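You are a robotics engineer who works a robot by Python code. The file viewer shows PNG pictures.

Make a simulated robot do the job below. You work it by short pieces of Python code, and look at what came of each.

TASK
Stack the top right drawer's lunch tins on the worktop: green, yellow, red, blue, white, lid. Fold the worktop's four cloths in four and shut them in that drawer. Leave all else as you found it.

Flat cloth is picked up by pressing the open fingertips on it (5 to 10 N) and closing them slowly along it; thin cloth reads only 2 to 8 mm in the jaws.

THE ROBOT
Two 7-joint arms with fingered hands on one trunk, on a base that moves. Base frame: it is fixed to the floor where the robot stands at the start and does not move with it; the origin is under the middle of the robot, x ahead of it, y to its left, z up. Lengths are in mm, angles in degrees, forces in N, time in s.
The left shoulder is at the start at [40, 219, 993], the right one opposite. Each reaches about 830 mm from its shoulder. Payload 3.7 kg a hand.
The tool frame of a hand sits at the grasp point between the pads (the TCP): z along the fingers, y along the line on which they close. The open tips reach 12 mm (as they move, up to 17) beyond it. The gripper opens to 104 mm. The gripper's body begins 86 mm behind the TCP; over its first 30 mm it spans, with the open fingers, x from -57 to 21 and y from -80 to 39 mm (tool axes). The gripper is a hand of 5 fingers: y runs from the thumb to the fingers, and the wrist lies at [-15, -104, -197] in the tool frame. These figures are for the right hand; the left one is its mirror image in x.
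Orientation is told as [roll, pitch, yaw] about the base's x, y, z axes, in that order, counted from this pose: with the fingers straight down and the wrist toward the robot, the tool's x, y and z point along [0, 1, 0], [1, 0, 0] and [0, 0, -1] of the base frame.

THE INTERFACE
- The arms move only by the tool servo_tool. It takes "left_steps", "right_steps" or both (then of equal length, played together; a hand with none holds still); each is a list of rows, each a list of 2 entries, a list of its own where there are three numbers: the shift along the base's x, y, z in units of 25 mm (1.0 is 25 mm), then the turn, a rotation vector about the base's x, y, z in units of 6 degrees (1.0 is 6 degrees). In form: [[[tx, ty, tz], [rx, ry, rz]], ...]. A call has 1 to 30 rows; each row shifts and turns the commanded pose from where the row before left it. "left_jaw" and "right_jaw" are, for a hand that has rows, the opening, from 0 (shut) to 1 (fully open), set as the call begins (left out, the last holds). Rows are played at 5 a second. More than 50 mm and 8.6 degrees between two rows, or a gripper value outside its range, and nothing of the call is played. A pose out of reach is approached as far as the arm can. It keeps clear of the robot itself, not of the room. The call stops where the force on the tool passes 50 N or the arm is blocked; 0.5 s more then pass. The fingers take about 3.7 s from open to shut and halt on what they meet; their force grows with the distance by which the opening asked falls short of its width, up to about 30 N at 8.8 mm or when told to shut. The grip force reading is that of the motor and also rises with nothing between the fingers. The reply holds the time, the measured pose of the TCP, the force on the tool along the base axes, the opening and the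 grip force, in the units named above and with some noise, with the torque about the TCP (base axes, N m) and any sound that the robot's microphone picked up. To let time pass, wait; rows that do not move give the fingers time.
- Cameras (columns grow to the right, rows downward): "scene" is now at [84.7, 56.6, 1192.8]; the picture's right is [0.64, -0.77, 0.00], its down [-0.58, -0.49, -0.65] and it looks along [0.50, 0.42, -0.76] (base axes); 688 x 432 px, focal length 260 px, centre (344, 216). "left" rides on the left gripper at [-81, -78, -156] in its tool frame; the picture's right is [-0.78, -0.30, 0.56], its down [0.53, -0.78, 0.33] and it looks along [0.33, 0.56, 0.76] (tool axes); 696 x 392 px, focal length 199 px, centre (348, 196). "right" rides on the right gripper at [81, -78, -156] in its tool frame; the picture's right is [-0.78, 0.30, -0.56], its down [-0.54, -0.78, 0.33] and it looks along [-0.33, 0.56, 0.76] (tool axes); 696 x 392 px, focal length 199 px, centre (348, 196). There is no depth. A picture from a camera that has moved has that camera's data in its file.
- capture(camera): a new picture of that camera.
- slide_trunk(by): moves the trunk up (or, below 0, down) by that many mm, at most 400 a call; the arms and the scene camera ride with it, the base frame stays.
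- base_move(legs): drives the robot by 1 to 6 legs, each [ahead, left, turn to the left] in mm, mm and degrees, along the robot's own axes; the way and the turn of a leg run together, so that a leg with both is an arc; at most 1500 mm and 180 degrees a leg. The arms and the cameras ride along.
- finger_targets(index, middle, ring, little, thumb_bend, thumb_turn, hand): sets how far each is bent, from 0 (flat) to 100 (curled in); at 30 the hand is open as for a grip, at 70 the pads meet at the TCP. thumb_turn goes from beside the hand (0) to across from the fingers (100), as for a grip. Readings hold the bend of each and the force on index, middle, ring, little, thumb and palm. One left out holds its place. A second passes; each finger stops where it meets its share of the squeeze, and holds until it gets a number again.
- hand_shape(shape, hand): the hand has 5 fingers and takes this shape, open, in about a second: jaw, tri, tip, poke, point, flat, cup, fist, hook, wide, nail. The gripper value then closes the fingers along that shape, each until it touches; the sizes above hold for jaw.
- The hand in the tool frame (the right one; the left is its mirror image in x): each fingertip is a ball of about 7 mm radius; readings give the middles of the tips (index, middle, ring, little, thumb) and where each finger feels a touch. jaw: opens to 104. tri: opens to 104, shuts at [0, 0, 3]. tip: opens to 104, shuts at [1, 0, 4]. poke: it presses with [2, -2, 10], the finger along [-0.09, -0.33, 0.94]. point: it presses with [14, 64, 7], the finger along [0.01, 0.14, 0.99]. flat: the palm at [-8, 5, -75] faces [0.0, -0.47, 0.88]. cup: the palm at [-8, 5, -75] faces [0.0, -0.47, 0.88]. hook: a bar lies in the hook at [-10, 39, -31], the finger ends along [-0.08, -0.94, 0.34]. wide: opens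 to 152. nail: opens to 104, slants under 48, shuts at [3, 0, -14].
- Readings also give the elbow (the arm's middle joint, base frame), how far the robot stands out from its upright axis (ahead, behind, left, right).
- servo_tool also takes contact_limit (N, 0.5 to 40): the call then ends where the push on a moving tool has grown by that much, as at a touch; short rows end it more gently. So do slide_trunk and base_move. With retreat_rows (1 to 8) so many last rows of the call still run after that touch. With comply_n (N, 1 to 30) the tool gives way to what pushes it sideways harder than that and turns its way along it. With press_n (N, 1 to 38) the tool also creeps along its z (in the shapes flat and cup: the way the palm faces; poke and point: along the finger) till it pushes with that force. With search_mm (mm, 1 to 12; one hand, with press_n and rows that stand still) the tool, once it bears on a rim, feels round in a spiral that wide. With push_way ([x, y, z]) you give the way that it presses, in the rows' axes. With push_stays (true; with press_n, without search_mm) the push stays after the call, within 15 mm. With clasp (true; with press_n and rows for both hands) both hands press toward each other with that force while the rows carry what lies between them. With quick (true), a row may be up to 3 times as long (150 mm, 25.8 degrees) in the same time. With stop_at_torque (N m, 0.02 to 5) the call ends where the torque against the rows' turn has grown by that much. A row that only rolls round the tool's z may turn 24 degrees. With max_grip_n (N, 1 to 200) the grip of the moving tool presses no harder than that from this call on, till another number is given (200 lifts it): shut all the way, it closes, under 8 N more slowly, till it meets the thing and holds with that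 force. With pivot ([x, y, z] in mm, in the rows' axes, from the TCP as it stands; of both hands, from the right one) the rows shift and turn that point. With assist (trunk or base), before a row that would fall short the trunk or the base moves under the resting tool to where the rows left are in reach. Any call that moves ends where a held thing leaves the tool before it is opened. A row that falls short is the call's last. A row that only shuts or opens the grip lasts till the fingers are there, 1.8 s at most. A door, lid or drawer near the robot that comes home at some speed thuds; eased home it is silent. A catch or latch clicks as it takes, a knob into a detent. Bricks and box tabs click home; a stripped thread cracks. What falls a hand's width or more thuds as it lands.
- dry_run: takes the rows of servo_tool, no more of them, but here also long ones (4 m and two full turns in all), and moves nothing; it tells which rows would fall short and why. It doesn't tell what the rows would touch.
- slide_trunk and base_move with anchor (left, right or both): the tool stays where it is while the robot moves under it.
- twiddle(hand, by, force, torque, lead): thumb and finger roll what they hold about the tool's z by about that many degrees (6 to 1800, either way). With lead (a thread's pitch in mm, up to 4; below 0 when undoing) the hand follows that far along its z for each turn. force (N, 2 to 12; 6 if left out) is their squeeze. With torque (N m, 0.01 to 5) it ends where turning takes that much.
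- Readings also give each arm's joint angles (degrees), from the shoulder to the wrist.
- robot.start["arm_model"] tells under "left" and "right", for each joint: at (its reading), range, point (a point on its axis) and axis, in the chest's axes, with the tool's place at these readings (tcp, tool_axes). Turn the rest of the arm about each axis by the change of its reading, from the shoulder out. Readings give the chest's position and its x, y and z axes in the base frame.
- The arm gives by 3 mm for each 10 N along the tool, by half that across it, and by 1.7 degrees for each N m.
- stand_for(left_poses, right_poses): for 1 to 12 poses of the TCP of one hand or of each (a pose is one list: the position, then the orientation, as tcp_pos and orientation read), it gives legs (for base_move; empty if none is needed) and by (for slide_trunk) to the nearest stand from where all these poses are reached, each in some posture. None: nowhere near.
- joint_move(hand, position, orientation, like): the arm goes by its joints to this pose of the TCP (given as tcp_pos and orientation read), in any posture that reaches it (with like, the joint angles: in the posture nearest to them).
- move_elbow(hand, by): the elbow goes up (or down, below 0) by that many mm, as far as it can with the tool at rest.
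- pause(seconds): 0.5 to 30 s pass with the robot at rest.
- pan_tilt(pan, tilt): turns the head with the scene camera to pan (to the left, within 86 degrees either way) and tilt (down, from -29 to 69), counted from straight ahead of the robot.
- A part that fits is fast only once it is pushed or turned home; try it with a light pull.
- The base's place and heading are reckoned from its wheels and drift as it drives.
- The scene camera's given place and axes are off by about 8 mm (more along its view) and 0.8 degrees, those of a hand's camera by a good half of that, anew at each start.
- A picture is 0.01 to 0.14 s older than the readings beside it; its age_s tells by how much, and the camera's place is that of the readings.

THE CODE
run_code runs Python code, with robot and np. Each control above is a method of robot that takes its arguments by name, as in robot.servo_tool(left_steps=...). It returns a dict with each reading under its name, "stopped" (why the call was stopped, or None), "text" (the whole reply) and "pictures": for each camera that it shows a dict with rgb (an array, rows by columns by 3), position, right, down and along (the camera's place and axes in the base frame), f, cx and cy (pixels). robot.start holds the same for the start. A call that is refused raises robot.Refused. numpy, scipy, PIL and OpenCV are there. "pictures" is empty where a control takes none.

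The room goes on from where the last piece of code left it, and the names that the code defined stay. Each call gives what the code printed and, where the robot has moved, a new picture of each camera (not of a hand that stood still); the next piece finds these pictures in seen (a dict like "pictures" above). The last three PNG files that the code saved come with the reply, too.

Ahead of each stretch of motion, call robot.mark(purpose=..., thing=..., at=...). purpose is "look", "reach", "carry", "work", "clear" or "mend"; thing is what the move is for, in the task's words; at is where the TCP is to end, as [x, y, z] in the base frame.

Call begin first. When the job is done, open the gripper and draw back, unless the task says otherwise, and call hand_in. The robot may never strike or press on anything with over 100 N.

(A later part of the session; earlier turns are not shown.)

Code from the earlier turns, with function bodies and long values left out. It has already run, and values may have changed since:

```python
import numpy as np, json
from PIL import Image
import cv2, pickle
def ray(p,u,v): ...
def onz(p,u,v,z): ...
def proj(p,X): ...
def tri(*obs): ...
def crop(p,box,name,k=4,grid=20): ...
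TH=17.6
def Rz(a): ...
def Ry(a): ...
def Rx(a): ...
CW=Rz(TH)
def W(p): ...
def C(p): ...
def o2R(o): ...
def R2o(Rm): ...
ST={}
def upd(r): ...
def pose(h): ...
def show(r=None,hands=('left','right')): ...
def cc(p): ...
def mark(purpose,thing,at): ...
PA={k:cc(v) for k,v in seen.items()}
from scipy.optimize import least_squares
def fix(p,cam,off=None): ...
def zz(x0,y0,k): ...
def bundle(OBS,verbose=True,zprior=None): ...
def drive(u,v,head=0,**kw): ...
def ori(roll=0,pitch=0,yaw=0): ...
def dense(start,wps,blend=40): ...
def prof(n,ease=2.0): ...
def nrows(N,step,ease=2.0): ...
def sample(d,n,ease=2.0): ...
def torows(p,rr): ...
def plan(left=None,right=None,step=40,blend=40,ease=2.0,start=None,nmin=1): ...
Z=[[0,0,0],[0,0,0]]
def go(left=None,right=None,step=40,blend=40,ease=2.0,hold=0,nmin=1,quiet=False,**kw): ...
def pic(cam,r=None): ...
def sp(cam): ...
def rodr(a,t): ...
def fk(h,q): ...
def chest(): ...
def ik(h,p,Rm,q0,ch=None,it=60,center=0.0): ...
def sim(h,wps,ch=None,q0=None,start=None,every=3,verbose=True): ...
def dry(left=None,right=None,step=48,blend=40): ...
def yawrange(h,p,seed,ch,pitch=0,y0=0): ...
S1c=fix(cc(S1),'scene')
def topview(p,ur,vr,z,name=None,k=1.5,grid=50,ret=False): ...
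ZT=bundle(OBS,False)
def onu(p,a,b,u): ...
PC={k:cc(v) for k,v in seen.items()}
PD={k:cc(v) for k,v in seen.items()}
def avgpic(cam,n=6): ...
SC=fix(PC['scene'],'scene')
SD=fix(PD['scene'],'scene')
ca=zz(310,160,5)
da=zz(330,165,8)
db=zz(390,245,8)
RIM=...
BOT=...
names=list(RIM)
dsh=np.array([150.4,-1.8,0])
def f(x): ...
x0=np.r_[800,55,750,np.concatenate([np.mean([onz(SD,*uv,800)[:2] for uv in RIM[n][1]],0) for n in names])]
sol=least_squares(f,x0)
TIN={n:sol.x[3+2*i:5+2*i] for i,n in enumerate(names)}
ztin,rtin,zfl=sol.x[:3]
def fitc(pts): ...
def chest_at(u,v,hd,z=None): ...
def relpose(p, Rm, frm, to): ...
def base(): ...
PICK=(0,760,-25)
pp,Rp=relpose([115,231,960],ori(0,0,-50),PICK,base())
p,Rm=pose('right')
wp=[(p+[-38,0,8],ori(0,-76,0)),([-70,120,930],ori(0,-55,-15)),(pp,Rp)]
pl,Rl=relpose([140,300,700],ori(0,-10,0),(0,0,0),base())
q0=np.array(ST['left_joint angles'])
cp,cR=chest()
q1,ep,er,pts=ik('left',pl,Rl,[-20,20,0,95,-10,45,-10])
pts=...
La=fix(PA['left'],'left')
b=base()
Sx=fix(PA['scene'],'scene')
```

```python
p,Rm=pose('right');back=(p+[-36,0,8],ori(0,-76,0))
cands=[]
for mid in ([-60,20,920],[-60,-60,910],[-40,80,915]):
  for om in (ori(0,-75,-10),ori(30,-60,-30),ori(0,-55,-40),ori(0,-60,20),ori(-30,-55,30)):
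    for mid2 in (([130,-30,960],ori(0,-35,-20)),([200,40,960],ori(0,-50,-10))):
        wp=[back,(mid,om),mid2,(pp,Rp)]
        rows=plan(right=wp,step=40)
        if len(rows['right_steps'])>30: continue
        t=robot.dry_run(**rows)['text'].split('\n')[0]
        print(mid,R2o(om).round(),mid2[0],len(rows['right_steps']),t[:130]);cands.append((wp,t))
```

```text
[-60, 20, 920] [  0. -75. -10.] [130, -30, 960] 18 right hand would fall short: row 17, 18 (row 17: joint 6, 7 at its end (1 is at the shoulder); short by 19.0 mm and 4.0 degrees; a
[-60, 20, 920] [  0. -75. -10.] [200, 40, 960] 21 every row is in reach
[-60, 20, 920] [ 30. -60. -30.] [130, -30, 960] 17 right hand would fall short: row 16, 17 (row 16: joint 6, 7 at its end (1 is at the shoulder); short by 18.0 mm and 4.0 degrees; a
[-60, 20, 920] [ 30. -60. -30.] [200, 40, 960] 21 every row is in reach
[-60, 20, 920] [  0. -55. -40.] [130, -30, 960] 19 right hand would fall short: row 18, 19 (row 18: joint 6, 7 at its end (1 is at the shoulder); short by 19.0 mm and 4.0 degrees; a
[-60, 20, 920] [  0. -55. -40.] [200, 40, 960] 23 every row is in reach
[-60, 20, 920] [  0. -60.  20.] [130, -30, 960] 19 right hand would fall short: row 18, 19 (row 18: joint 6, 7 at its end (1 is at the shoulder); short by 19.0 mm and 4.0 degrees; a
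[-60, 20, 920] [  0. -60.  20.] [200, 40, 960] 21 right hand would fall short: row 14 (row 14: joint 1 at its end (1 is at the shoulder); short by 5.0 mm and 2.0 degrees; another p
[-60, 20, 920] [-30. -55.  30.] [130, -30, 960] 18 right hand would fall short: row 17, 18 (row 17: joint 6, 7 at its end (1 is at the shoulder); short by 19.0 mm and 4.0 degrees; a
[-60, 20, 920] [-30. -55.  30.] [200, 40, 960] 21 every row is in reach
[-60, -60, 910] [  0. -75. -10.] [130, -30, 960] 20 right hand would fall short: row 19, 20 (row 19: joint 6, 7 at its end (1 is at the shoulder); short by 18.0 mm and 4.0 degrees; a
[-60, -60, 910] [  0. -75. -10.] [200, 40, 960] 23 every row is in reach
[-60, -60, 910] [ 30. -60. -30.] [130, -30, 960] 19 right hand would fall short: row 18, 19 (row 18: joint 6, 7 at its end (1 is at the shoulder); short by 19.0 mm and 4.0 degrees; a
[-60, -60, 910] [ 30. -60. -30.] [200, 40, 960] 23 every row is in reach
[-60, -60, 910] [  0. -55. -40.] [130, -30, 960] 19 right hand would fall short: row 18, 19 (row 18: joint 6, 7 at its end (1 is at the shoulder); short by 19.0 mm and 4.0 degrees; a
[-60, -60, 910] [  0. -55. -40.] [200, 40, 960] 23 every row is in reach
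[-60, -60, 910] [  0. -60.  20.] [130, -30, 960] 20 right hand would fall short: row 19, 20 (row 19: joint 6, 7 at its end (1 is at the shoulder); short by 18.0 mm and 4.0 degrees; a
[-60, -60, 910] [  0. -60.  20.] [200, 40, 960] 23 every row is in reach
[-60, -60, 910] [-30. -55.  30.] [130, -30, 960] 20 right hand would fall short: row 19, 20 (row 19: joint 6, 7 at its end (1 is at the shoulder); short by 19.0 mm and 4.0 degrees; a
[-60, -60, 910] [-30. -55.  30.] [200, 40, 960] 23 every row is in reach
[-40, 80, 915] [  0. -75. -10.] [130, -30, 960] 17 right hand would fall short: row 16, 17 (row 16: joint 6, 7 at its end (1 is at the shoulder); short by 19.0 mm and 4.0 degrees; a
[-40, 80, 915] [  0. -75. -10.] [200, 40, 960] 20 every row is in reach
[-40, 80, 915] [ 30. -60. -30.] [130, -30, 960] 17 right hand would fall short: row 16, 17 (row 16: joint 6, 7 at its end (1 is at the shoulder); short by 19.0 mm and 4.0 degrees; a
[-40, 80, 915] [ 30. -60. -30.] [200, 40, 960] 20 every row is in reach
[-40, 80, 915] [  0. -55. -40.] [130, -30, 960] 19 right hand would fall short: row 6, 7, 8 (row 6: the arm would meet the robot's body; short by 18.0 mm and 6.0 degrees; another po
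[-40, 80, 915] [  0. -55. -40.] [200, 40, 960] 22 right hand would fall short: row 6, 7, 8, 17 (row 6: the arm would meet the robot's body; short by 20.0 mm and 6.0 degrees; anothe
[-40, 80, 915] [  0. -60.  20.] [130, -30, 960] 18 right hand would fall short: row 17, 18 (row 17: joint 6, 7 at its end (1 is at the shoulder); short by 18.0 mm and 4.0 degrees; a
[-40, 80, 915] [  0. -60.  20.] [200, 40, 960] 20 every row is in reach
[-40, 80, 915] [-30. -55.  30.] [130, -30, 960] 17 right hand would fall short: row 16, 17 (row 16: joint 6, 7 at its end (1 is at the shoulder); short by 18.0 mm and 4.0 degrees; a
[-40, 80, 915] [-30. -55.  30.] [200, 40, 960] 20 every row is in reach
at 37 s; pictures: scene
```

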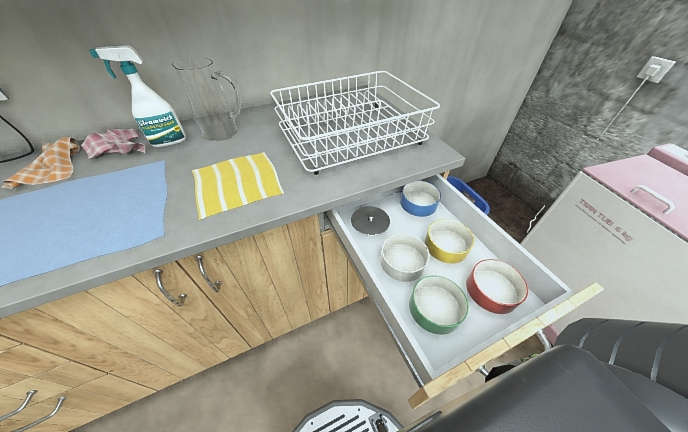

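```python
BOX={'counter':([409,-90,880],[1030,1560,914]),'cab':([411,-80,0],[1030,1560,880]),'wallL':([-2000,1540,0],[1100,1700,2500]),'wallB':([1020,-1000,0],[1200,1700,2500]),
'rack':([512,-40,914],[830,375,1043]),'jug':([825,450,914],[940,612,1130]),'bottle':([865,655,914],[930,790,1190]),'kettle':([650,1265,914],[890,1480,1150]),'upper':([680,-90,1400],[1030,1560,2200]),
'dfront':([-18,-62,735],[3,385,878]),'dhandle':([-66,70,797],[-18,240,813]),'dleft':([0,328,740],[450,345,862]),'dright':([0,-22,740],[450,-3,862]),'dfloor':([0,-22,740],[450,345,772]),'washer':([-450,-1100,0],[380,-520,900])}
def bdist(P,b):
    lo,hi=np.array(b[0],float),np.array(b[1],float);d=np.maximum(lo-P,P-hi)
    return np.linalg.norm(np.maximum(d,0),axis=1)+np.minimum(d.max(1),0)
def handpts(h,op=104):
    y=op/2+7
    pts=[[6,y,3,8],[-11,y,4,8],[-28,y,0,8],[-43,y-2,-19+(104-op)*0.07,8],[0,-y,2,8]]
    ym=0.55*y+30
    pts+=[[x,ym,-32,10] for x in(10,-10,-30,-47)]+[[2,-(0.6*y+14),-35,12],[2,-(0.3*y+20),-70,17]]+[[x,30,-70,18] for x in(5,-20,-40)]+[[-17,-15,-110,38],[-15,-55,-145,48],[-15,-80,-170,48],[88,-88,-170,30],[45,-90,-175,15]]
    pts=np.array(pts,float)
    if h=='left': pts[:,0]*=-1
    return pts
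def clear(h,q,ch=None,op=104,skip=()):
    cp,cR=ch or chest();x,Rm,pts,_=fk(h,q);J=(cR@pts.T).T+cp
    hp=handpts(h,op);H=(cR@(x[:,None]+Rm@hp[:,:3].T)).T+cp
    t=np.linspace(0,1,6)[:,None]
    A=np.vstack([J[1]+t*(J[3]-J[1]),J[3]+t*(J[5]-J[3])]);P=np.vstack([H,A]);rad=np.r_[hp[:,3],np.full(6,65),np.full(6,58)]
    lab=['tip']*5+['fing']*9+['hand']*3+['cam']*2+['upper']*6+['fore']*6
    best=(1e9,)
    for n,b in BOX.items():
        if n in skip: continue
        d=bdist(P,b)-rad;i=d.argmin()
        if d[i]<best[0]: best=(round(float(d[i])),n,lab[i])
    return best
def jsim(h,q0,q1,ch=None,n=9,op=104):
    cp,cR=ch or chest()
    for t in np.linspace(0,1,n):
        q=np.array(q0)+t*(np.array(q1)-np.array(q0));x,Rm,pts,_=fk(h,q)
        print('  ',(cR@x+cp).round(),R2o(cR@Rm).round(),'elb',(cR@pts[3]+cp).round(),clear(h,q,ch,op))
def iks(h,p,Rm,ch=None,n=14,seedq=None):
    out=[];m=np.array([1,1,-1,1,-1,-1,-1]) if h=='left' else np.ones(7)
    for sd in ([60,70,-85,120,20,-70,90],[30,80,-70,120,0,-60,80],[90,50,-85,110,60,-80,80],[10,60,-40,120,0,-70,50],[-20,60,0,120,-40,-50,70],[40,100,-100,120,-20,-40,110],[0,40,-10,110,0,-80,20]):
        q,ep,er,pts=ik(h,p,Rm,np.array(sd)*m,ch,it=80)
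        if ep+er<1.5: out.append((q,pts[3]))
    return out
qa,ep,er,_=ik('right',[-88,140,850],ori(0,-76,0),ST['right_joint angles']);print(qa,ep,clear('right',qa,op=40))
for q,e in iks('right',pp,Rp): print(q.round(),e.round(),clear('right',q))
q1,ep,er,_=ik('right',pp,Rp,[30,80,-70,120,0,-60,80]);jsim('right',qa,q1)
```

```text
[-64.    3.8  37.8  83.7   0.4  92.1  38.2] 0.0002927200269038265 (21, 'dhandle', 'tip')
[ 68. 108. -76. 138.  55. -62.  67.] [-168.   28. 1207.] (115, 'dright', 'tip')
[ 41. 112. -56. 138.  54. -53.  75.] [-155.   36. 1259.] (115, 'dright', 'tip')
[ 85. 108. -90. 138.  55. -67.  64.] [-171.   27. 1179.] (115, 'dright', 'tip')
[ 12. 126. -40. 138.  47. -37.  93.] [-115.   69. 1346.] (115, 'dright', 'tip')
[-42.  65.  50. 138.  52. -84.  51.] [-165.   42. 1075.] (115, 'dright', 'tip')
[ 39. 113. -54. 138.  54. -52.  76.] [-154.   37. 1264.] (115, 'dright', 'tip')
[  -9.   44.   37.  138.   42. -106.   31.] [-112.  106.  953.] (56, 'dfront', 'upper')
   [-88. 140. 850.] [  0. -76.  -0.] elb [-366.  306. 1019.] (27, 'dhandle', 'tip')
   [ 76. 140. 856.] [ 56. -76. -45.] elb [-312.  235.  969.] (-40, 'dhandle', 'hand')
   [212. 179. 896.] [ 73. -68. -49.] elb [-241.  170.  947.] (-46, 'dfront', 'fore')
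   [301. 240. 944.] [ 68. -61. -32.] elb [-168.  113.  959.] (-23, 'dfront', 'fore')
   [343. 295. 973.] [ 54. -52. -11.] elb [-108.   67. 1002.] (47, 'dfront', 'fore')
   [349. 315. 975.] [ 40. -38.   2.] elb [ -72.   35. 1067.] (68, 'dleft', 'tip')
   [329. 284. 961.] [ 26. -23.   3.] elb [ -69.   19. 1141.] (54, 'counter', 'tip')
   [280. 208. 953.] [13. -9. -7.] elb [ -98.   19. 1210.] (75, 'counter', 'tip')
   [193. 122. 960.] [  0.   0. -26.] elb [-155.   36. 1259.] (115, 'dright', 'tip')
at 37 s; pictures: none, as the robot has not moved
```

```python
def sim(h,wps,ch=None,q0=None,start=None,every=3,verbose=True,op=104,center=4,skip=()):
    d=dense(start or pose(h),wps);n=nrows(len(d[0]),30,0);p,rr=sample(d,n,0);q=np.array(ST[h+'_joint angles'] if q0 is None else q0,float);worst=0;cl=(1e9,)
    for i in range(n+1):
        q,ep,er,pts=ik(h,p[i],rr[i].as_matrix(),q,ch,center=center);worst=max(worst,ep+3*er);c=clear(h,q,ch,op,skip)
        if i>1 and c[0]<cl[0]: cl=c+(i,)
        if verbose and (i%every==0 or i==n): print(i,p[i].round(),'q',q.round(),'err',round(ep),round(er),'elb',pts[3].round(),c)
    return round(worst),cl,q
pp,Rp=relpose([115,231,980],ori(0,0,-50),PICK,base())
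back=(p+[-45,0,10],ori(0,-76,0))
for mid,om,mid2,om2 in (([-70,20,960],ori(20,-60,-25),[190,20,1010],ori(10,-40,-20)),([-70,-20,970],ori(30,-60,-40),[200,20,1010],ori(15,-35,-25)),([-60,0,980],ori(0,-70,-15),[210,30,1020],ori(0,-45,-15))):
    wp=[back,(mid,om),(mid2,om2),(pp,Rp)]
    print(sim('right',wp,every=3,op=50));dry(right=wp,step=35)
```

```text
0 [-53. 167. 804.] q [-62.  14.  17.  80.  11.  92.  17.] err 0 0 elb [-352.  255. 1013.] (13, 'dhandle', 'tip')
3 [-93. 139. 842.] q [-63.   2.  40.  84.  -2.  90.  42.] err 0 0 elb [-366.  318. 1017.] (26, 'dhandle', 'tip')
6 [-81.  78. 902.] q [-63.  -2.  58.  95.  -9.  76.  64.] err 0 0 elb [-367.  332. 1019.] (56, 'dhandle', 'tip')
9 [-59.  26. 957.] q [-63.   1.  70. 103. -17.  63.  84.] err 0 0 elb [-367.  313. 1021.] (66, 'dfront', 'tip')
12 [ 19.  20. 977.] q [-61.   6.  71. 116. -31.  44.  99.] err 0 0 elb [-360.  285. 1014.] (64, 'dfront', 'tip')
15 [105.  20. 994.] q [-63.  20.  68. 125. -52.  24. 123.] err 0 0 elb [-348.  213. 1034.] (103, 'dright', 'tip')
18 [ 180.   24. 1007.] q [ -32.   26.   67.  128. -108.   51.  170.] err 0 0 elb [-234.  184.  933.] (117, 'dfront', 'fore')
21 [191.  58. 999.] q [   3.   19.   64.  135. -133.   97.  169.] err 0 0 elb [-66. 216. 879.] (-17, 'dfront', 'upper')
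24 [193.  96. 987.] q [  13.   15.   53.  140. -153.  113.  170.] err 8 3 elb [-13. 234. 881.] (-62, 'dfront', 'upper')
26 [193. 122. 980.] q [  11.   12.   46.  142. -162.  113.  170.] err 23 9 elb [-18. 254. 873.] (-65, 'dfront', 'upper')
(51, (-66, 'dfront', 'upper', 25), array([  11. ,   11.8,   46. ,  141.6, -162. ,  112.9,  169.6]))
22 rows: right hand would fall short: row 21, 22 (row 21: joint 6, 7 at its end (1 is at the shoulder); short by 15.0 mm and 6.0 degrees; another posture of the arm reaches the last pose; with assist the robot looks for a place from which the rows are in reach)
0 [-53. 167. 804.] q [-62.  14.  17.  80.  11.  92.  17.] err 0 0 elb [-352.  255. 1013.] (13, 'dhandle', 'tip')
3 [-93. 134. 841.] q [-64.   3.  39.  83.   0.  90.  41.] err 0 0 elb [-365.  313. 1017.] (26, 'dhandle', 'tip')
6 [-83.  66. 898.] q [-63.  -0.  56.  92.  -4.  76.  62.] err 0 0 elb [-367.  325. 1019.] (52, 'dhandle', 'tip')
9 [-71.  -1. 954.] q [-63.   3.  68.  98.  -9.  61.  80.] err 0 0 elb [-367.  305. 1022.] (71, 'dfront', 'tip')
12 [ -5. -10. 980.] q [-63.   7.  71. 111. -21.  43.  95.] err 0 0 elb [-365.  282. 1025.] (67, 'dfront', 'tip')
15 [ 83.   3. 993.] q [-63.  17.  69. 122. -48.  26. 124.] err 0 0 elb [-353.  227. 1032.] (100, 'dright', 'tip')
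18 [ 170.   16. 1005.] q [ -26.   22.   71.  127. -107.   59.  170.] err 0 0 elb [-209.  198.  912.] (103, 'dfront', 'fore')
21 [ 198.   49. 1001.] q [   7.   19.   65.  133. -134.   98.  170.] err 0 0 elb [-47. 215. 881.] (-36, 'dfront', 'upper')
24 [195.  93. 989.] q [  14.   16.   53.  139. -153.  113.  170.] err 8 3 elb [ -8. 232. 883.] (-60, 'dfront', 'upper')
26 [193. 122. 980.] q [  11.   12.   46.  142. -162.  113.  170.] err 23 9 elb [-18. 253. 874.] (-65, 'dfront', 'upper')
(51, (-65, 'dfront', 'upper', 25), array([  10.9,   12.1,   45.7,  141.5, -162. ,  113. ,  170. ]))
23 rows: right hand would fall short: row 16, 22, 23 (row 16: joint 1, 7 at its end (1 is at the shoulder); short by 17.0 mm and 2.0 degrees; another posture of the arm reaches the last pose; with assist the robot looks for a place from which the rows are in reach)
0 [-53. 167. 804.] q [-62.  14.  17.  80.  11.  92.  17.] err 0 0 elb [-352.  255. 1013.] (13, 'dhandle', 'tip')
3 [-92. 139. 842.] q [-64.   2.  38.  83.   0.  91.  37.] err 0 0 elb [-365.  314. 1017.] (24, 'dhandle', 'tip')
6 [-78.  78. 903.] q [-63.  -2.  54.  94.  -3.  78.  52.] err 0 0 elb [-366.  333. 1017.] (54, 'dhandle', 'tip')
9 [-62.  18. 963.] q [-61.  -1.  67. 102.  -6.  64.  64.] err 0 0 elb [-363.  324. 1013.] (67, 'dfront', 'tip')
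12 [  3.   7. 989.] q [-59.   2.  70. 114. -17.  45.  75.] err 0 0 elb [-358.  307. 1005.] (74, 'dfront', 'tip')
15 [  88.   16. 1002.] q [-62.  14.  65. 126. -29.  21.  88.] err 0 0 elb [-356.  247. 1023.] (107, 'dright', 'tip')
18 [ 174.   26. 1015.] q [ -50.   26.   63.  131. -108.   23.  167.] err 0 0 elb [-298.  181.  989.] (124, 'dright', 'tip')
21 [ 207.   48. 1012.] q [ -10.   20.   62.  135. -129.   73.  169.] err 0 0 elb [-132.  211.  883.] (31, 'dhandle', 'upper')
24 [201.  80. 998.] q [   9.   17.   56.  140. -146.  104.  169.] err 0 0 elb [-32. 224. 880.] (-50, 'dfront', 'upper')
27 [195. 111. 985.] q [  12.   13.   47.  141. -161.  113.  170.] err 15 6 elb [-12. 246. 877.] (-66, 'dfront', 'upper')
28 [193. 122. 980.] q [  11.   12.   46.  142. -162.  113.  170.] err 23 9 elb [-18. 253. 874.] (-65, 'dfront', 'upper')
(51, (-66, 'dfront', 'upper', 27), array([  11. ,   12. ,   45.8,  141.5, -162. ,  113. ,  169.8]))
24 rows: right hand would fall short: row 23, 24 (row 23: joint 6, 7 at its end (1 is at the shoulder); short by 14.0 mm and 7.0 degrees; another posture of the arm reaches the last pose; with assist the robot looks for a place from which the rows are in reach)
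at 37 s; pictures: scene
```

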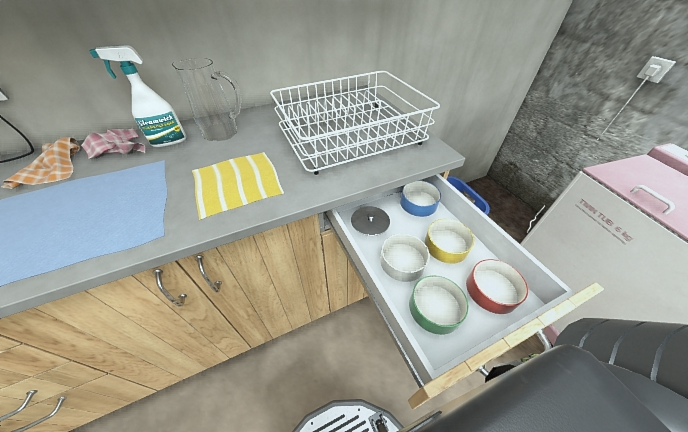

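```python
for mid,om in(([-65,30,960],ori(0,-70,-10)),([-70,90,950],ori(0,-76,0)),([-70,20,930],ori(0,-76,0))):
    w,cl,qa=sim('right',[back,(mid,om)],verbose=False,op=50);print(mid,w,cl,qa.round());dry(right=[back,(mid,om)],step=30)
    for sd in([40,100,-60,130,40,-55,75],[70,100,-80,130,50,-60,70],[10,126,-40,138,47,-37,93]):
        q1,ep,er,_=ik('right',pp,Rp,sd)
        cs=[clear('right',qa+t*(q1-qa),op=50) for t in np.linspace(0,1,21)];print('  ',q1.round(),min(cs))
jsim('right',qa,q1,op=50)
```

```text
[-65, 30, 960] 0 (23, 'dhandle', 'tip', 2) [-62.  -0.  67. 101.  -7.  67.  65.]
9 rows: every row is in reach
   [ 45. 113. -54. 138.  60. -56.  71.] (-21, 'dfront', 'fore')
   [ 73. 108. -75. 138.  60. -66.  64.] (-29, 'dfront', 'fore')
   [ 12. 131. -38. 138.  52. -34.  91.] (1, 'dfront', 'fore')
[-70, 90, 950] 0 (22, 'dhandle', 'tip', 2) [-63.  -2.  60.  99.  -5.  81.  61.]
7 rows: every row is in reach
   [ 45. 113. -54. 138.  60. -56.  71.] (-49, 'dfront', 'fore')
   [ 73. 108. -75. 138.  60. -66.  64.] (-48, 'dfront', 'fore')
   [ 12. 131. -38. 138.  52. -34.  91.] (-22, 'dfront', 'fore')
[-70, 20, 930] 0 (22, 'dhandle', 'tip', 4) [-60.  12.  59.  83.  -1.  85.  60.]
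8 rows: every row is in reach
   [ 45. 113. -54. 138.  60. -56.  71.] (-57, 'dfront', 'fore')
   [ 73. 108. -75. 138.  60. -66.  64.] (-51, 'dfront', 'hand')
   [ 12. 131. -38. 138.  52. -34.  91.] (-35, 'dfront', 'fore')
   [-70.  20. 930.] [  0. -76.  -0.] elb [-351.  259. 1009.] (53, 'dfront', 'tip')
   [ 87.  28. 957.] [ 53. -78. -39.] elb [-298.  184.  987.] (10, 'dfront', 'hand')
   [ 213.   80. 1002.] [ 72. -71. -45.] elb [-235.  119.  990.] (-13, 'dfront', 'fore')
   [ 297.  158. 1040.] [ 68. -63. -29.] elb [-171.   68. 1020.] (57, 'dfront', 'fore')
   [ 337.  235. 1053.] [ 57. -52. -11.] elb [-117.   33. 1074.] (119, 'dfront', 'fore')
   [ 341.  281. 1035.] [ 45. -37.   1.] elb [ -81.   18. 1146.] (117, 'rack', 'fing')
   [ 319.  273. 1000.] [ 32. -20.   2.] elb [ -69.   22. 1226.] (92, 'counter', 'tip')
   [272. 212. 975.] [17. -7. -7.] elb [ -82.   45. 1304.] (113, 'counter', 'tip')
   [193. 122. 980.] [  0.  -0. -26.] elb [-118.   87. 1370.] (138, 'dright', 'tip')
at 37 s; pictures: scene
```

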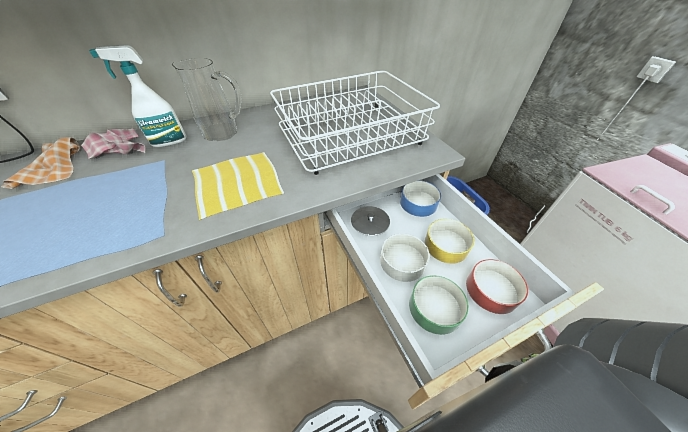

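```python
for wp in([back,([-75,50,930],ori(0,-65,-5)),([-10,20,1000],ori(0,-50,-10))],[back,([-75,50,930],ori(0,-65,-5)),([40,20,1010],ori(0,-50,-10))],[back,([-75,50,930],ori(0,-65,-5)),([70,0,1020],ori(0,-55,0))]):
    w,cl,qa=sim('right',wp,verbose=False,op=50);print(wp[-1][0],w,cl,qa.round());dry(right=wp,step=30)
    for sd in([40,100,-60,130,40,-55,75],[10,126,-40,138,47,-37,93],[-40,90,30,138,50,-60,60]):
        q1,ep,er,pts=ik('right',pp,Rp,sd)
        cs=[clear('right',qa+t*(q1-qa),op=50) for t in np.linspace(0,1,21)];print('  ',q1.round(),pts[3].round(),min(cs))
```

```text
[-10, 20, 1000] 0 (24, 'dhandle', 'tip', 2) [-63.   4.  80. 119. -37.  49. 101.]
11 rows: every row is in reach
   [ 45. 113. -54. 138.  60. -56.  71.] [-164.   38. 1259.] (70, 'dfront', 'fore')
   [ 12. 131. -38. 138.  52. -34.  91.] [-118.   87. 1370.] (89, 'dfront', 'tip')
   [-35.  65.  50. 138.  55. -90.  49.] [-154.   43. 1064.] (89, 'dfront', 'tip')
[40, 20, 1010] 0 (24, 'dhandle', 'tip', 2) [-63.   9.  76. 123. -42.  38. 106.]
12 rows: every row is in reach
   [ 45. 113. -54. 138.  60. -56.  71.] [-164.   38. 1259.] (80, 'dfront', 'fore')
   [ 12. 131. -38. 138.  52. -34.  91.] [-118.   87. 1370.] (100, 'dfront', 'tip')
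   [-35.  65.  50. 138.  55. -90.  49.] [-154.   43. 1064.] (100, 'dfront', 'tip')
[70, 0, 1020] 0 (23, 'dhandle', 'tip', 2) [-58.  20.  75. 112. -34.  48. 100.]
14 rows: every row is in reach
   [ 45. 113. -54. 138.  60. -56.  71.] [-164.   38. 1259.] (87, 'dfront', 'fore')
   [ 12. 131. -38. 138.  52. -34.  91.] [-118.   87. 1370.] (107, 'dfront', 'fore')
   [-35.  65.  50. 138.  55. -90.  49.] [-154.   43. 1064.] (117, 'dfront', 'tip')
at 37 s; pictures: scene
```

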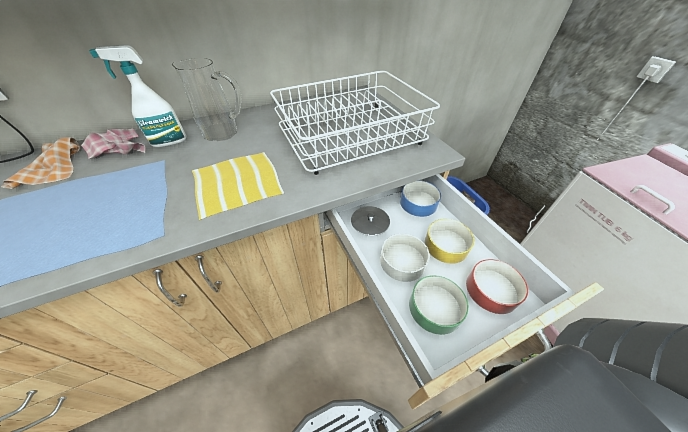

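```python
p,Rm=pose('right')
mark('clear','top right drawer handle',[20,20,1005])
r=robot.servo_tool(right_steps=[Z],right_jaw=0.4);upd(r)
wp=[(p+[-48,0,10],ori(0,-76,0)),([-85,60,925],ori(0,-65,-5)),([20,20,1005],ori(0,-50,-10))]
r=go(right=wp,step=32,blend=20)
PICK=(-76,780,-30)
pp,Rp=relpose([115,231,960],ori(0,0,-50),PICK,base());print(pp,R2o(Rp))
qa=np.array(ST['right_joint angles'])
for sd in([40,90,-60,130,40,-65,75],[70,80,-80,120,50,-70,70],[10,80,-20,120,40,-80,60]):
    q1,ep,er,pts=ik('right',pp,Rp,sd)
    cs=[clear('right',qa+t*(q1-qa),op=50) for t in np.linspace(0,1,21)];print('  ',q1.round(),pts[3].round(),min(cs))
```

```text
right p [  18.2   21.2 1004.9] o [  3.1 -49.8 -12.4] F [-1.4 -1.8  0.6] open 42.3 gf 0.1 ff [0.0, 0.0, 0.0, 0.1, 0.0, 0.0] q [-66.   8.  76. 121. -34.  40. 101.] elb [-373.  277. 1044.]
base [-126.   558.7] -1.1 chest [-125.8  555.9 1171.9] t 43.0
[306.6 170.4 960. ] [  0.    0.  -21.1]
   [ 50.  80. -50. 123.  53. -76.  64.] [ -34.   23. 1138.] (36, 'dfront', 'fore')
   [ 74.  82. -77. 123.  54. -73.  66.] [ -34.   22. 1160.] (17, 'dfront', 'upper')
   [ 24.  70. -17. 123.  48. -86.  55.] [ -31.   37. 1077.] (49, 'dfront', 'fore')
at 43 s; pictures: scene, right
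```

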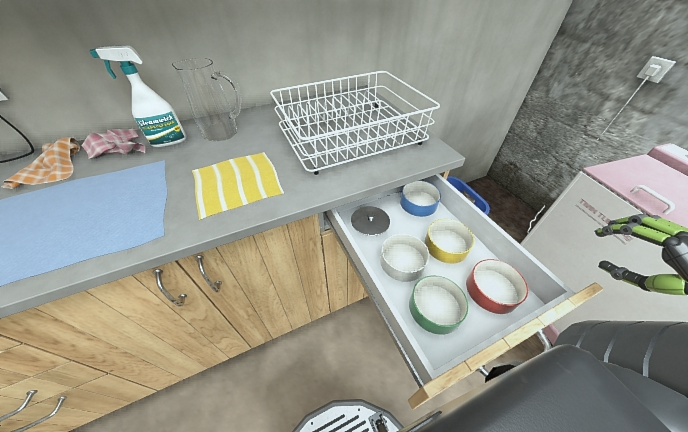

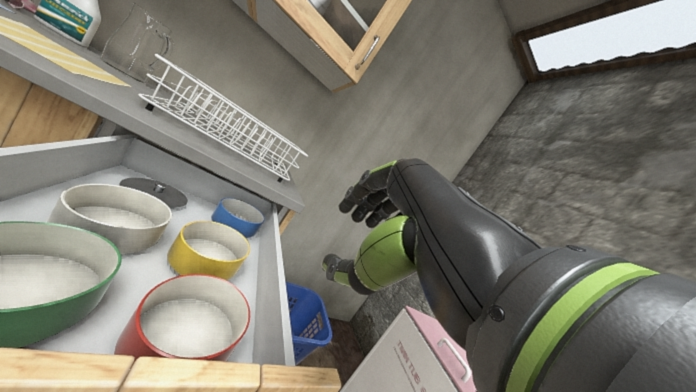

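```python
PE={'right':avgpic('right')}
crop(PE['right'],(0,160,300,380),'a.png',4,20)
pp,Rp=relpose([115,231,975],ori(0,0,-50),PICK,base())
for sd in([25,100,-45,123,45,-55,80],[30,90,-40,123,45,-65,70],[45,100,-60,123,45,-55,80]):
    q1,ep,er,pts=ik('right',pp,Rp,sd)
    cs=[clear('right',qa+t*(q1-qa),op=50) for t in np.linspace(0,1,21)];print('  ',q1.round(),pts[3].round(),min(cs))
    print([(cR@fk('right',qa+t*(q1-qa))[0]+cp).round().tolist() for t in (.25,.5,.75)])
pl,Rl=relpose([70,330,590],ori(0,-10,0),(0,0,0),base())
q0=np.array(ST['left_joint angles'])
ql,ep,er,pts=ik('left',pl,Rl,[-40,20,0,95,-10,45,-10]);print(ql,ep,er,pts[3]);jsim('left',q0,ql,n=5)
ql,ep,er,pts=ik('left',pl,Rl,[-50,10,20,95,60,-25,-50]);print(ql,ep,er,pts[3]);jsim('left',q0,ql,n=5)
```

```text
[ 33.  75. -26. 123.  52. -84.  58.] [ -30.   29. 1106.] (47, 'dfront', 'fore')
[[209.0, 34.0, 1037.0], [358.0, 124.0, 1053.0], [396.0, 212.0, 1021.0]]
   [ 38.  77. -33. 123.  53. -82.  60.] [ -31.   26. 1119.] (45, 'dfront', 'fore')
[[218.0, 45.0, 1039.0], [367.0, 147.0, 1061.0], [400.0, 232.0, 1026.0]]
   [ 50.  80. -47. 123.  54. -79.  62.] [ -33.   23. 1138.] (38, 'dfront', 'fore')
[[236.0, 67.0, 1043.0], [383.0, 194.0, 1077.0], [406.0, 269.0, 1035.0]]
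[-62.8  20.1   4.6  95.5   9.4  13.2  11.3] 0.1275542742698528 0.019456137300501823 [-334.9  887.8 1018.7]
   [ 152.  956. 1122.] [ 0. -0. -1.] elb [-140. 1080. 1120.] (277, 'counter', 'tip')
   [ 211. 1047. 1014.] [-7. -7. 15.] elb [-192. 1055. 1077.] (167, 'counter', 'tip')
   [ 174. 1114.  849.] [ -2. -10.  23.] elb [-244. 1013. 1044.] (170, 'counter', 'fing')
   [  70. 1071.  687.] [ 4. -9. 16.] elb [-294.  957. 1024.] (273, 'cab', 'fing')
   [-50. 887. 590.] [  0. -10.  -1.] elb [-335.  888. 1019.] (394, 'cab', 'tip')
[ -57.1   -0.7   25.3   95.4  110.7  -26.6 -107.1] 0.011094395392537093 0.0029274214893992385 [-338.2  782.   985.1]
   [ 152.  956. 1122.] [ 0. -0. -1.] elb [-140. 1080. 1120.] (277, 'counter', 'tip')
   [ 152.  993. 1021.] [-10.  -5. -13.] elb [-209. 1041. 1060.] (213, 'counter', 'tip')
   [ 126. 1018.  888.] [-12. -16. -12.] elb [-271.  974. 1015.] (209, 'counter', 'fing')
   [ 56. 996. 732.] [ -8. -19.  -5.] elb [-316.  884.  989.] (287, 'cab', 'tip')
   [-50. 887. 590.] [  0. -10.  -1.] elb [-338.  782.  985.] (394, 'cab', 'tip')
at 43 s; pictures: a.png
```

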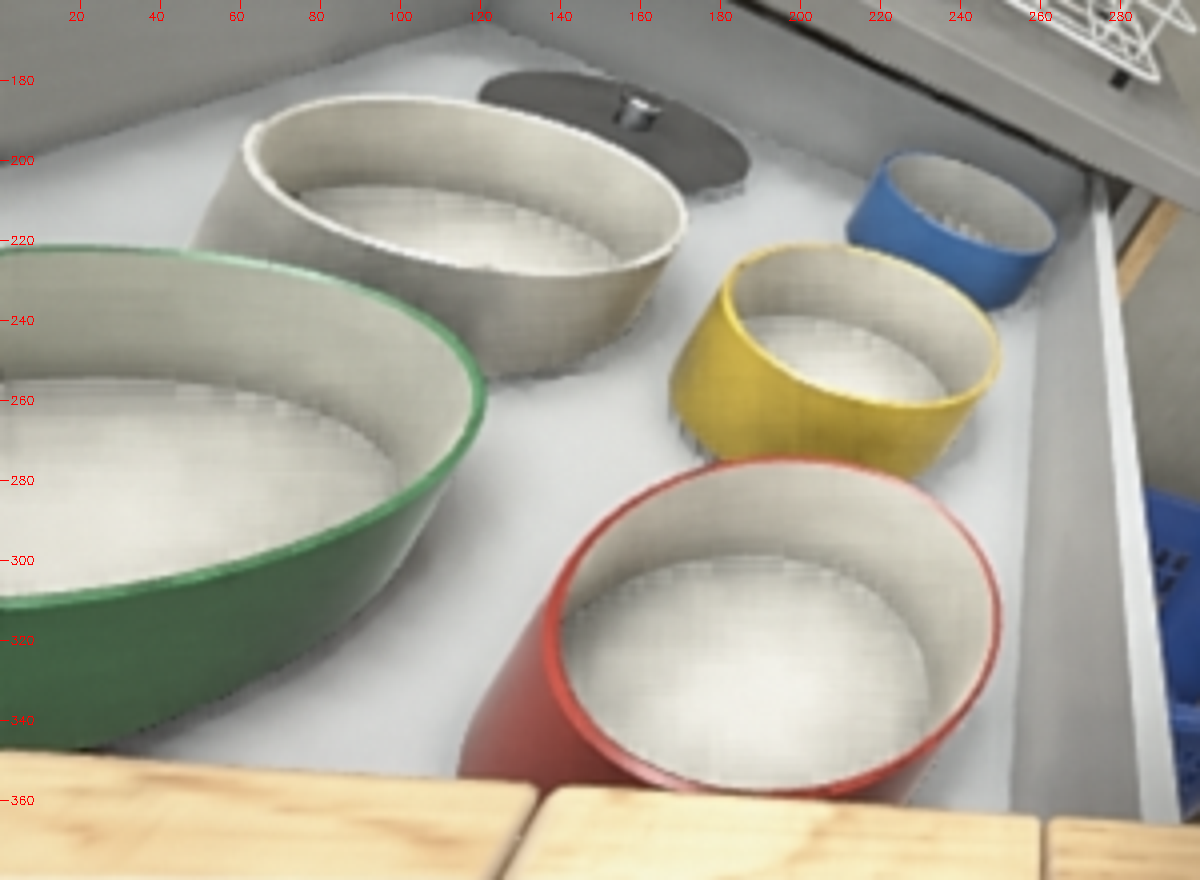

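```python
def jmove(h,p,Rm,like):
    r=robot.joint_move(hand=h,position=W(p).tolist(),orientation=R2o(CW@Rm).tolist(),like=[float(x) for x in like]);show(r,[h]);return r
q1,ep,er,pts=ik('right',pp,Rp,[25,100,-45,123,45,-55,80])
mark('reach','green lunch tin',[115,231,975])
jmove('right',pp,Rp,q1)
pl,Rl=relpose([60,320,510],ori(0,-10,0),(0,0,0),base())
ql,ep,er,pts=ik('left',pl,Rl,[-45,20,0,75,0,20,0]);print(ql,ep,er)
mark('clear','idle left hand, away from the wall',pl)
jmove('left',pl,Rl,ql)
mark('reach','green lunch tin',[115,231,975])
r=drive(*PICK);show(r)
r=robot.hand_shape(shape='wide',hand='right');show(r,['right']);print(ST['right_fingertips'],ST['right_bend'])
```

```text
right p [307.  170.9 975.3] o [  0.   -0.2 -21. ] F [ 0.2 -0.2  0.2] open 42.3 gf 0.0 ff [0.0, 0.0, 0.1, 0.0, 0.0, 0.0] q [ 33.  76. -26. 124.  52. -83.  58.] elb [ -31.   29. 1110.]
base [-126.   558.7] -1.1 chest [-123.3  555.4 1171.1] t 47.4
[-49.7  17.4  -1.2  72.9   7.6  23.8  10.2] 0.2609531277300712 0.026823507729764228
left p [-59.8 878.3 510.4] o [  0.1 -10.1  -1.1] F [ 0.1 -0.7  0.1] open 103.8 gf 0.1 ff [0.1, 0.1, 0.0, 0.0, 0.1, 0.1] q [-50.  17.  -1.  73.   8.  24.  10.] elb [-296.  871.  962.]
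base [-126.   558.7] -1.1 chest [-124.7  554.4 1172.4] t 52.0
left p [ 140.7 1031.9  509.9] o [  0.  -10.1 -30.1] F [-0.3 -0.2  0.1] open 103.8 gf 0.1 ff [0.0, 0.0, 0.0, 0.0, 0.0, 0.0] q [-50.  17.  -1.  73.   8.  24.  10.] elb [ -69. 1140.  961.]
right p [117.4 235.9 975.7] o [ -0.   -0.2 -49.9] F [0.1 0.1 0. ] open 42.3 gf 0.1 ff [0.1, 0.0, 0.0, 0.0, 0.0, 0.0] q [ 33.  76. -26. 124.  52. -83.  58.] elb [-246.  275. 1111.]
base [-72.2 783.5] -30.1 chest [ -72.8  781.1 1172.3] t 54.3
right p [116.7 235.4 975.5] o [  0.1  -0.2 -49.9] F [ 0.2 -0.2  0. ] open 148.6 gf 0.0 ff [0.1, 0.0, 0.0, 0.0, 0.1, 0.1] q [ 33.  76. -26. 124.  52. -83.  58.] elb [-246.  275. 1111.]
base [-72.1 783.6] -30.1 chest [ -73.5  780.6 1172.3] t 55.2
[[6.3, 80.4, -13.0], [-10.5, 79.6, -10.9], [-26.7, 80.5, -12.9], [-45.2, 71.8, -31.3], [-1.0, -81.6, -14.2]] [16.0, 18.0, 16.0, 8.0, 0.0, 100.0]
at 55 s; pictures: scene, right, left
```

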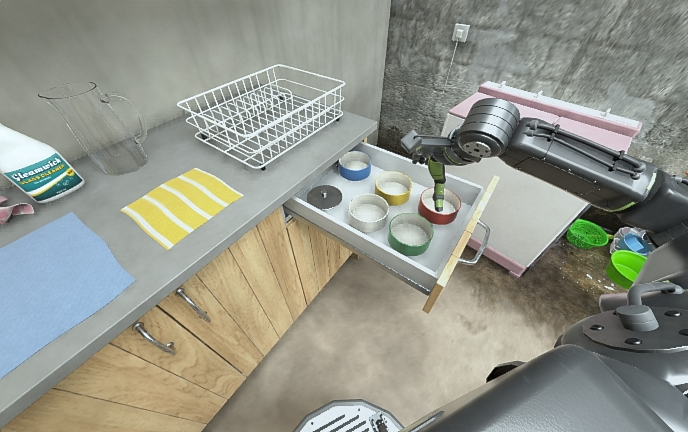

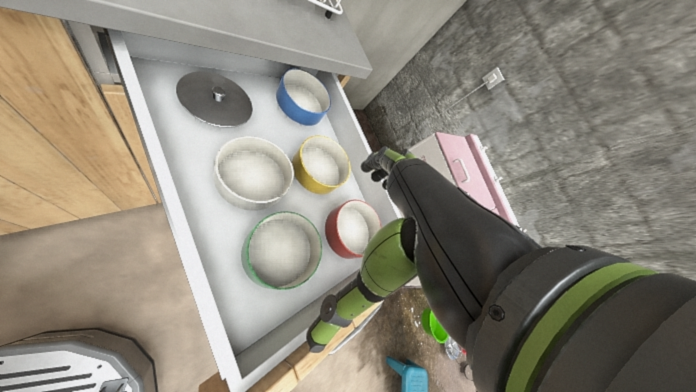

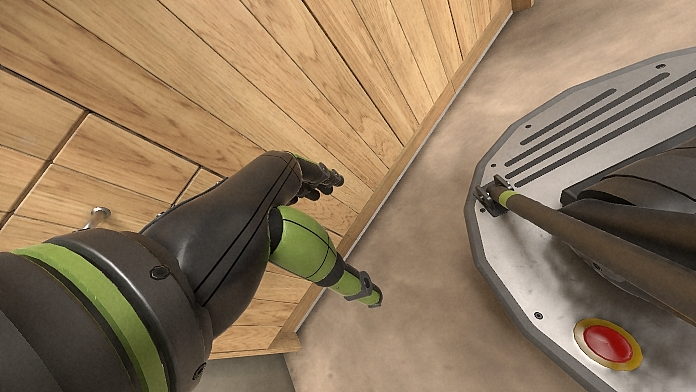

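```python
PF={'right':avgpic('right'),'scene':avgpic('scene')}
crop(PF['right'],(160,55,400,300),'a.png',5,10)
crop(PF['scene'],(290,135,490,275),'b.png',7,10)
```

```text
at 55 s; pictures: a.png, b.png
```

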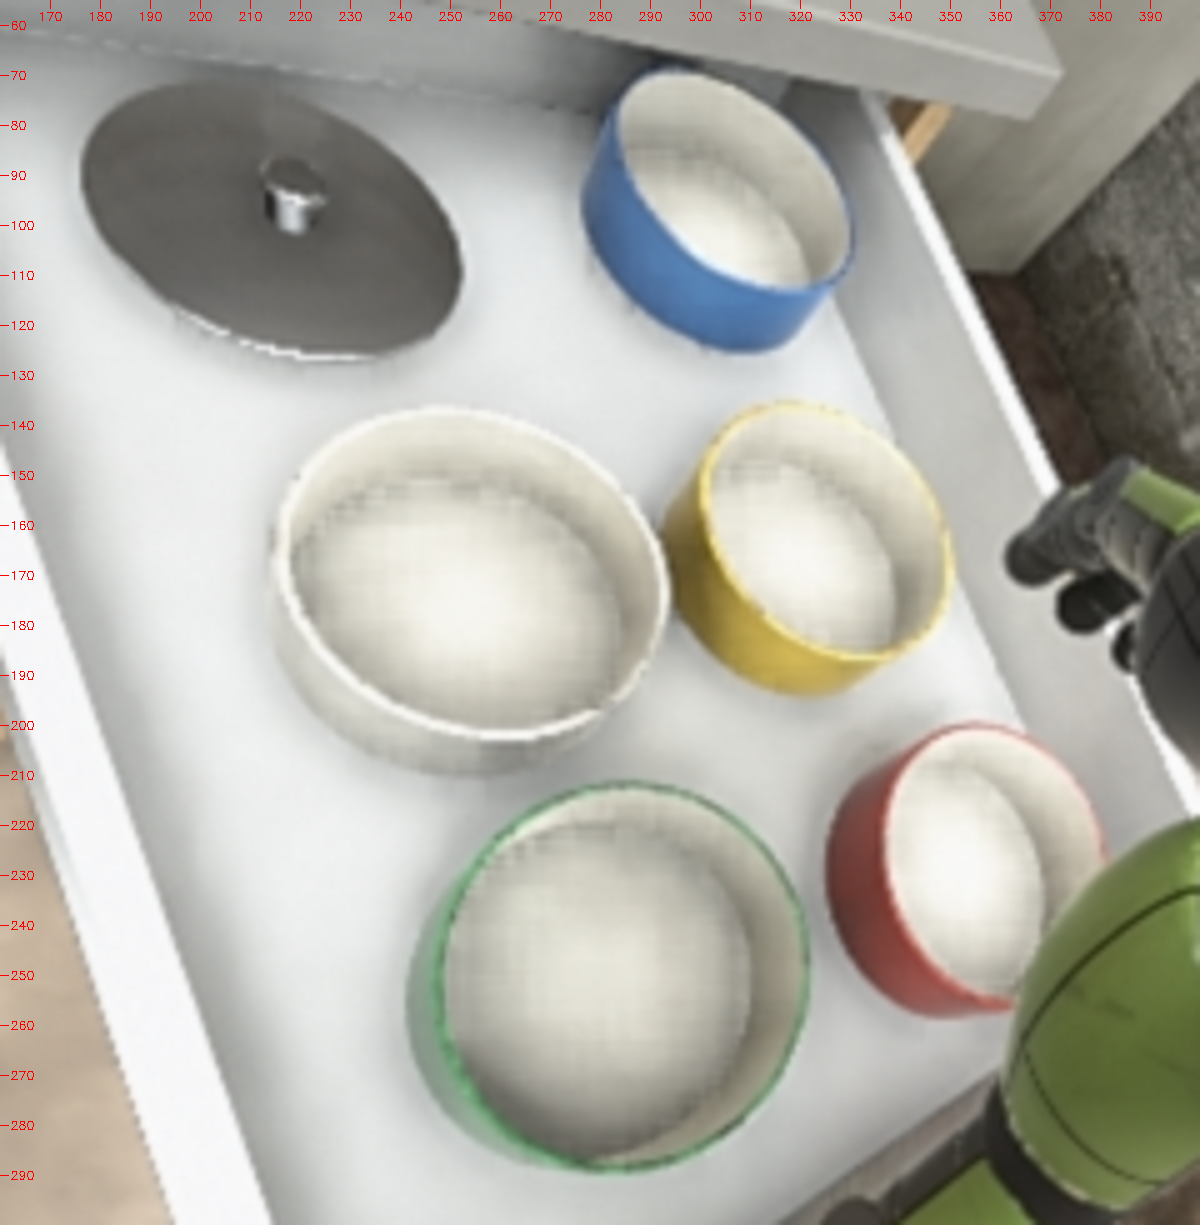

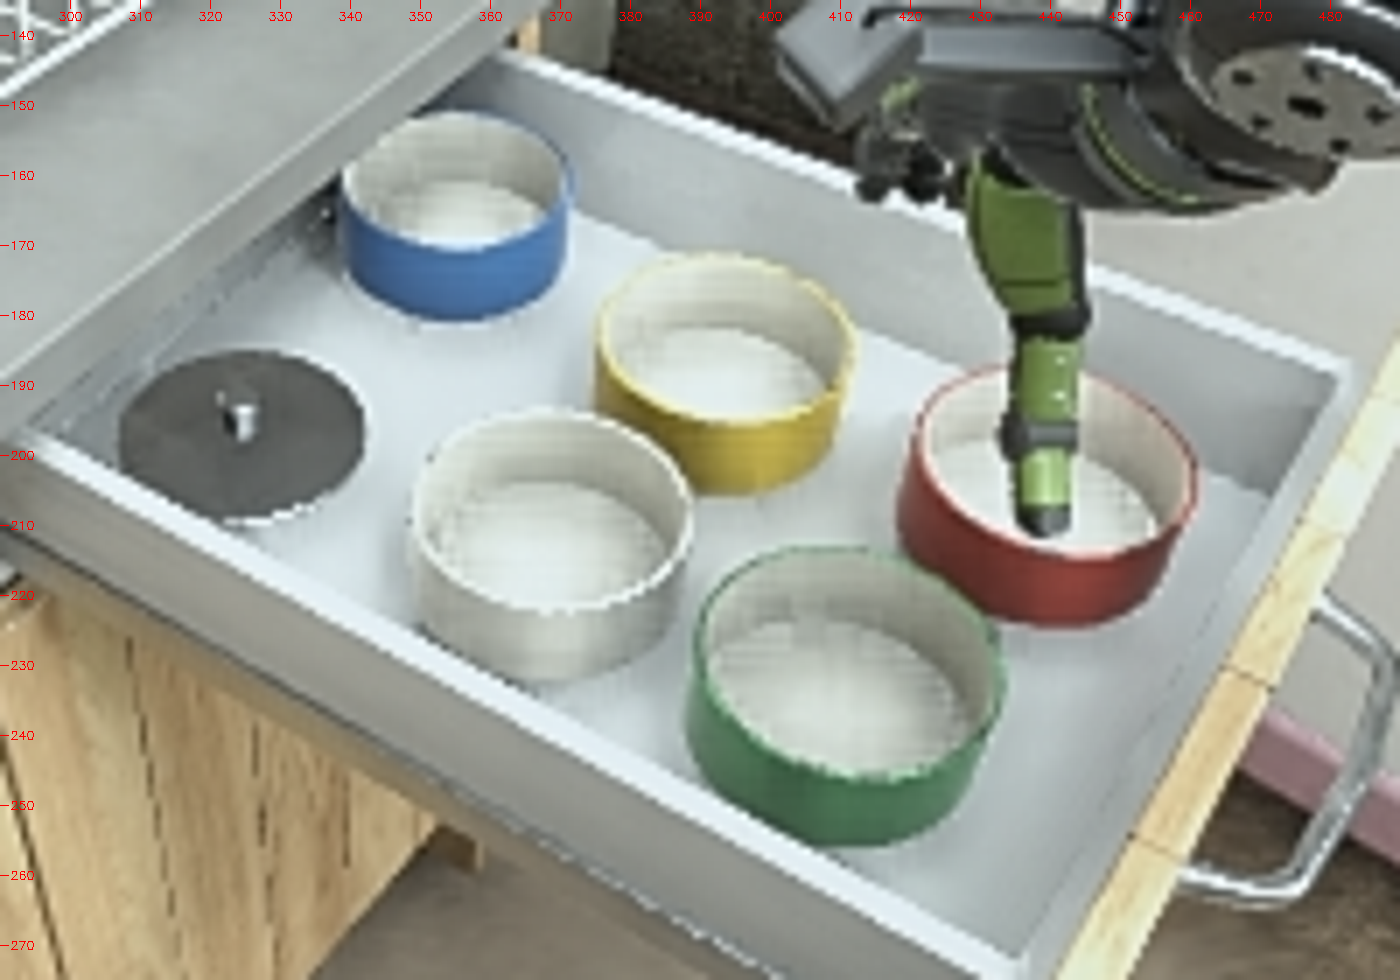

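```python
from scipy.ndimage import map_coordinates
def projN(p,X):
    d=np.array(X,float)-p['position'];z=d@p['along']
    return np.stack([p['cx']+p['f']*(d@p['right'])/z,p['cy']+p['f']*(d@p['down'])/z],-1)
def onzN(p,uv,z):
    uv=np.array(uv,float);d=p['along']+np.outer((uv[:,0]-p['cx'])/p['f'],p['right'])+np.outer((uv[:,1]-p['cy'])/p['f'],p['down'])
    return p['position']+d*((z-p['position'][2])/d[:,2])[:,None]
def feat(p,col):
    a=p['rgb'].astype(float);R_,G,B=a[...,0],a[...,1],a[...,2]
    return {'green':G-R_,'red':R_-G,'yellow':(R_+G)/2-B,'blue':B-R_,'white':(R_+G+B)/3,'lid':-(R_+G+B)/3}[col]
def circ(c,r,z,a): return np.stack([c[0]+r*np.cos(a),c[1]+r*np.sin(a),np.full_like(a,z)],-1)
def edges(p,col,c,r,z,kind,w=4,N=72,thr=8):
    # kind: ridge (rim line), in (rise outward), out (fall outward)
    F=feat(p,col);a=np.linspace(0,2*np.pi,N,endpoint=False)
    uv=projN(p,circ(c,r,z,a));t=projN(p,circ(c,r,z,a+0.01))-uv;n=np.stack([t[:,1],-t[:,0]],-1);n/=np.linalg.norm(n,axis=1)[:,None]
    n*=np.sign(((projN(p,circ(c,r+1,z,a))-uv)*n).sum(1))[:,None]
    ss=np.arange(-w,w+.01,0.1)
    def S_(o):
        q=uv[:,None,:]+n[:,None,:]*(ss+o)[None,:,None];return map_coordinates(F,[q[...,1]-.5,q[...,0]-.5],order=3,mode='nearest')
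    resp={'ridge':lambda:S_(0)-np.maximum(S_(-2),S_(2))*0.5-(S_(-2)+S_(2))*0.25,'in':lambda:S_(.7)-S_(-.7),'out':lambda:S_(-.7)-S_(.7)}[kind]()
    j=resp.argmax(1);val=resp.max(1);ok=(val>thr)&(j>0)&(j<len(ss)-1)&(uv[:,0]>3)&(uv[:,1]>3)&(uv[:,0]<F.shape[1]-3)&(uv[:,1]<F.shape[0]-3)
    d=p['position'][:2]-np.array(c[:2]);facing=(np.cos(a)*d[0]+np.sin(a)*d[1])-r   # >0: outer wall seen
    return uv+n*ss[j][:,None],ok,facing
RI,RO=56.0,59.0
def rimobs(p,col,c,z,w=4):
    o=[]
    uv,ok,fc=edges(p,col,c,(RI+RO)/2,z,'ridge',w,thr=5);o.append(('mid',uv[ok&((fc<-5)|(col=='white'))]))
    if col!='white':
        uv,ok,fc=edges(p,col,c,RI,z,'in',w);o.append(('in',uv[ok&(fc>30)]))
    return o
def fitrim(p,col,c,z,free_z=False,ws=(6,3,2),draw=None):
    c=np.array(c[:2],float)
    for w in ws:
        o=rimobs(p,col,c,z,w)
        def f(x): return np.concatenate([np.linalg.norm(onzN(p,uv,x[2] if free_z else z)[:,:2]-x[:2],axis=1)-({'mid':(RI+RO)/2,'in':RI}[k]) for k,uv in o if len(uv)])
        sol=least_squares(f,np.r_[c,z] if free_z else c,loss='cauchy',f_scale=0.8);c=sol.x[:2]
        if free_z: z=sol.x[2]
    return c,z,o,(len(sol.fun),round(float(np.median(np.abs(sol.fun))),2))
def overlay(p,items,box,name,k=5):
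    x0,y0,x1,y1=box
    im=np.array(Image.fromarray(p['rgb']).crop(box).resize(((x1-x0)*k,(y1-y0)*k),Image.BICUBIC))
    for uv,colr in items:
        for a,b in np.array(uv).reshape(-1,2): cv2.circle(im,(int((a-x0)*k),int((b-y0)*k)),1,colr,-1)
    Image.fromarray(im).save(name)
A72=np.linspace(0,2*np.pi,90)
VIEW={'F_r':(PF['right'],'right'),'F_s':(PF['scene'],'scene'),'D_s':(PD['scene'],'scene'),'E_r':(PE['right'],'right')}
RO_={}
for vn,(pp_,cam) in VIEW.items():
    p_=fix(pp_,cam);it=[]
    for col in TIN:
        c,z,o,q=fitrim(p_,col,TIN[col],820,True,ws=(9,6,3,2));RO_[vn,col]=o;print(vn,col,c,round(z,1),q)
        it+=[(uv,(255,0,255)) for k,uv in o]
    if vn=='F_r': overlay(p_,it,(160,55,400,300),'a.png',4)
    if vn=='F_s': overlay(p_,it,(290,135,490,275),'b.png',5)
    if vn=='E_r': overlay(p_,it,(0,160,300,380),'c.png',4)
```

```text
F_r green [120.3 232.1] 819.3 (63, 0.18)
F_r red [97.2 77.9] 816.1 (53, 0.29)
F_r yellow [251.9  87. ] 815.2 (66, 0.27)
F_r white [257.9 228.4] 819.0 (72, 0.19)
F_r blue [416.  63.] 826.4 (62, 0.63)
F_s green [119.4 226.2] 817.5 (69, 0.59)
F_s red [96.9 66.4] 810.4 (66, 0.41)
F_s yellow [254.3  71.8] 805.8 (71, 0.44)
F_s white [259.4 218.6] 812.4 (72, 0.6)
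F_s blue [415.7  58.8] 823.3 (55, 0.68)
D_s green [116.1 227.2] 821.2 (68, 0.22)
D_s red [92.9 73.4] 818.9 (71, 0.29)
D_s yellow [248.4  80.2] 813.8 (64, 0.38)
D_s white [254.5 222.7] 819.0 (69, 0.52)
D_s blue [411.4  57.7] 826.1 (61, 0.35)
E_r green [112.1 225.8] 826.5 (39, 0.17)
E_r red [92.9 75. ] 820.3 (70, 0.38)
E_r yellow [248.3  83.2] 819.7 (70, 0.42)
E_r white [254.1 222. ] 823.8 (72, 0.4)
E_r blue [410.2  50.7] 825.7 (60, 0.62)
at 55 s; pictures: a.png, b.png, c.png
```

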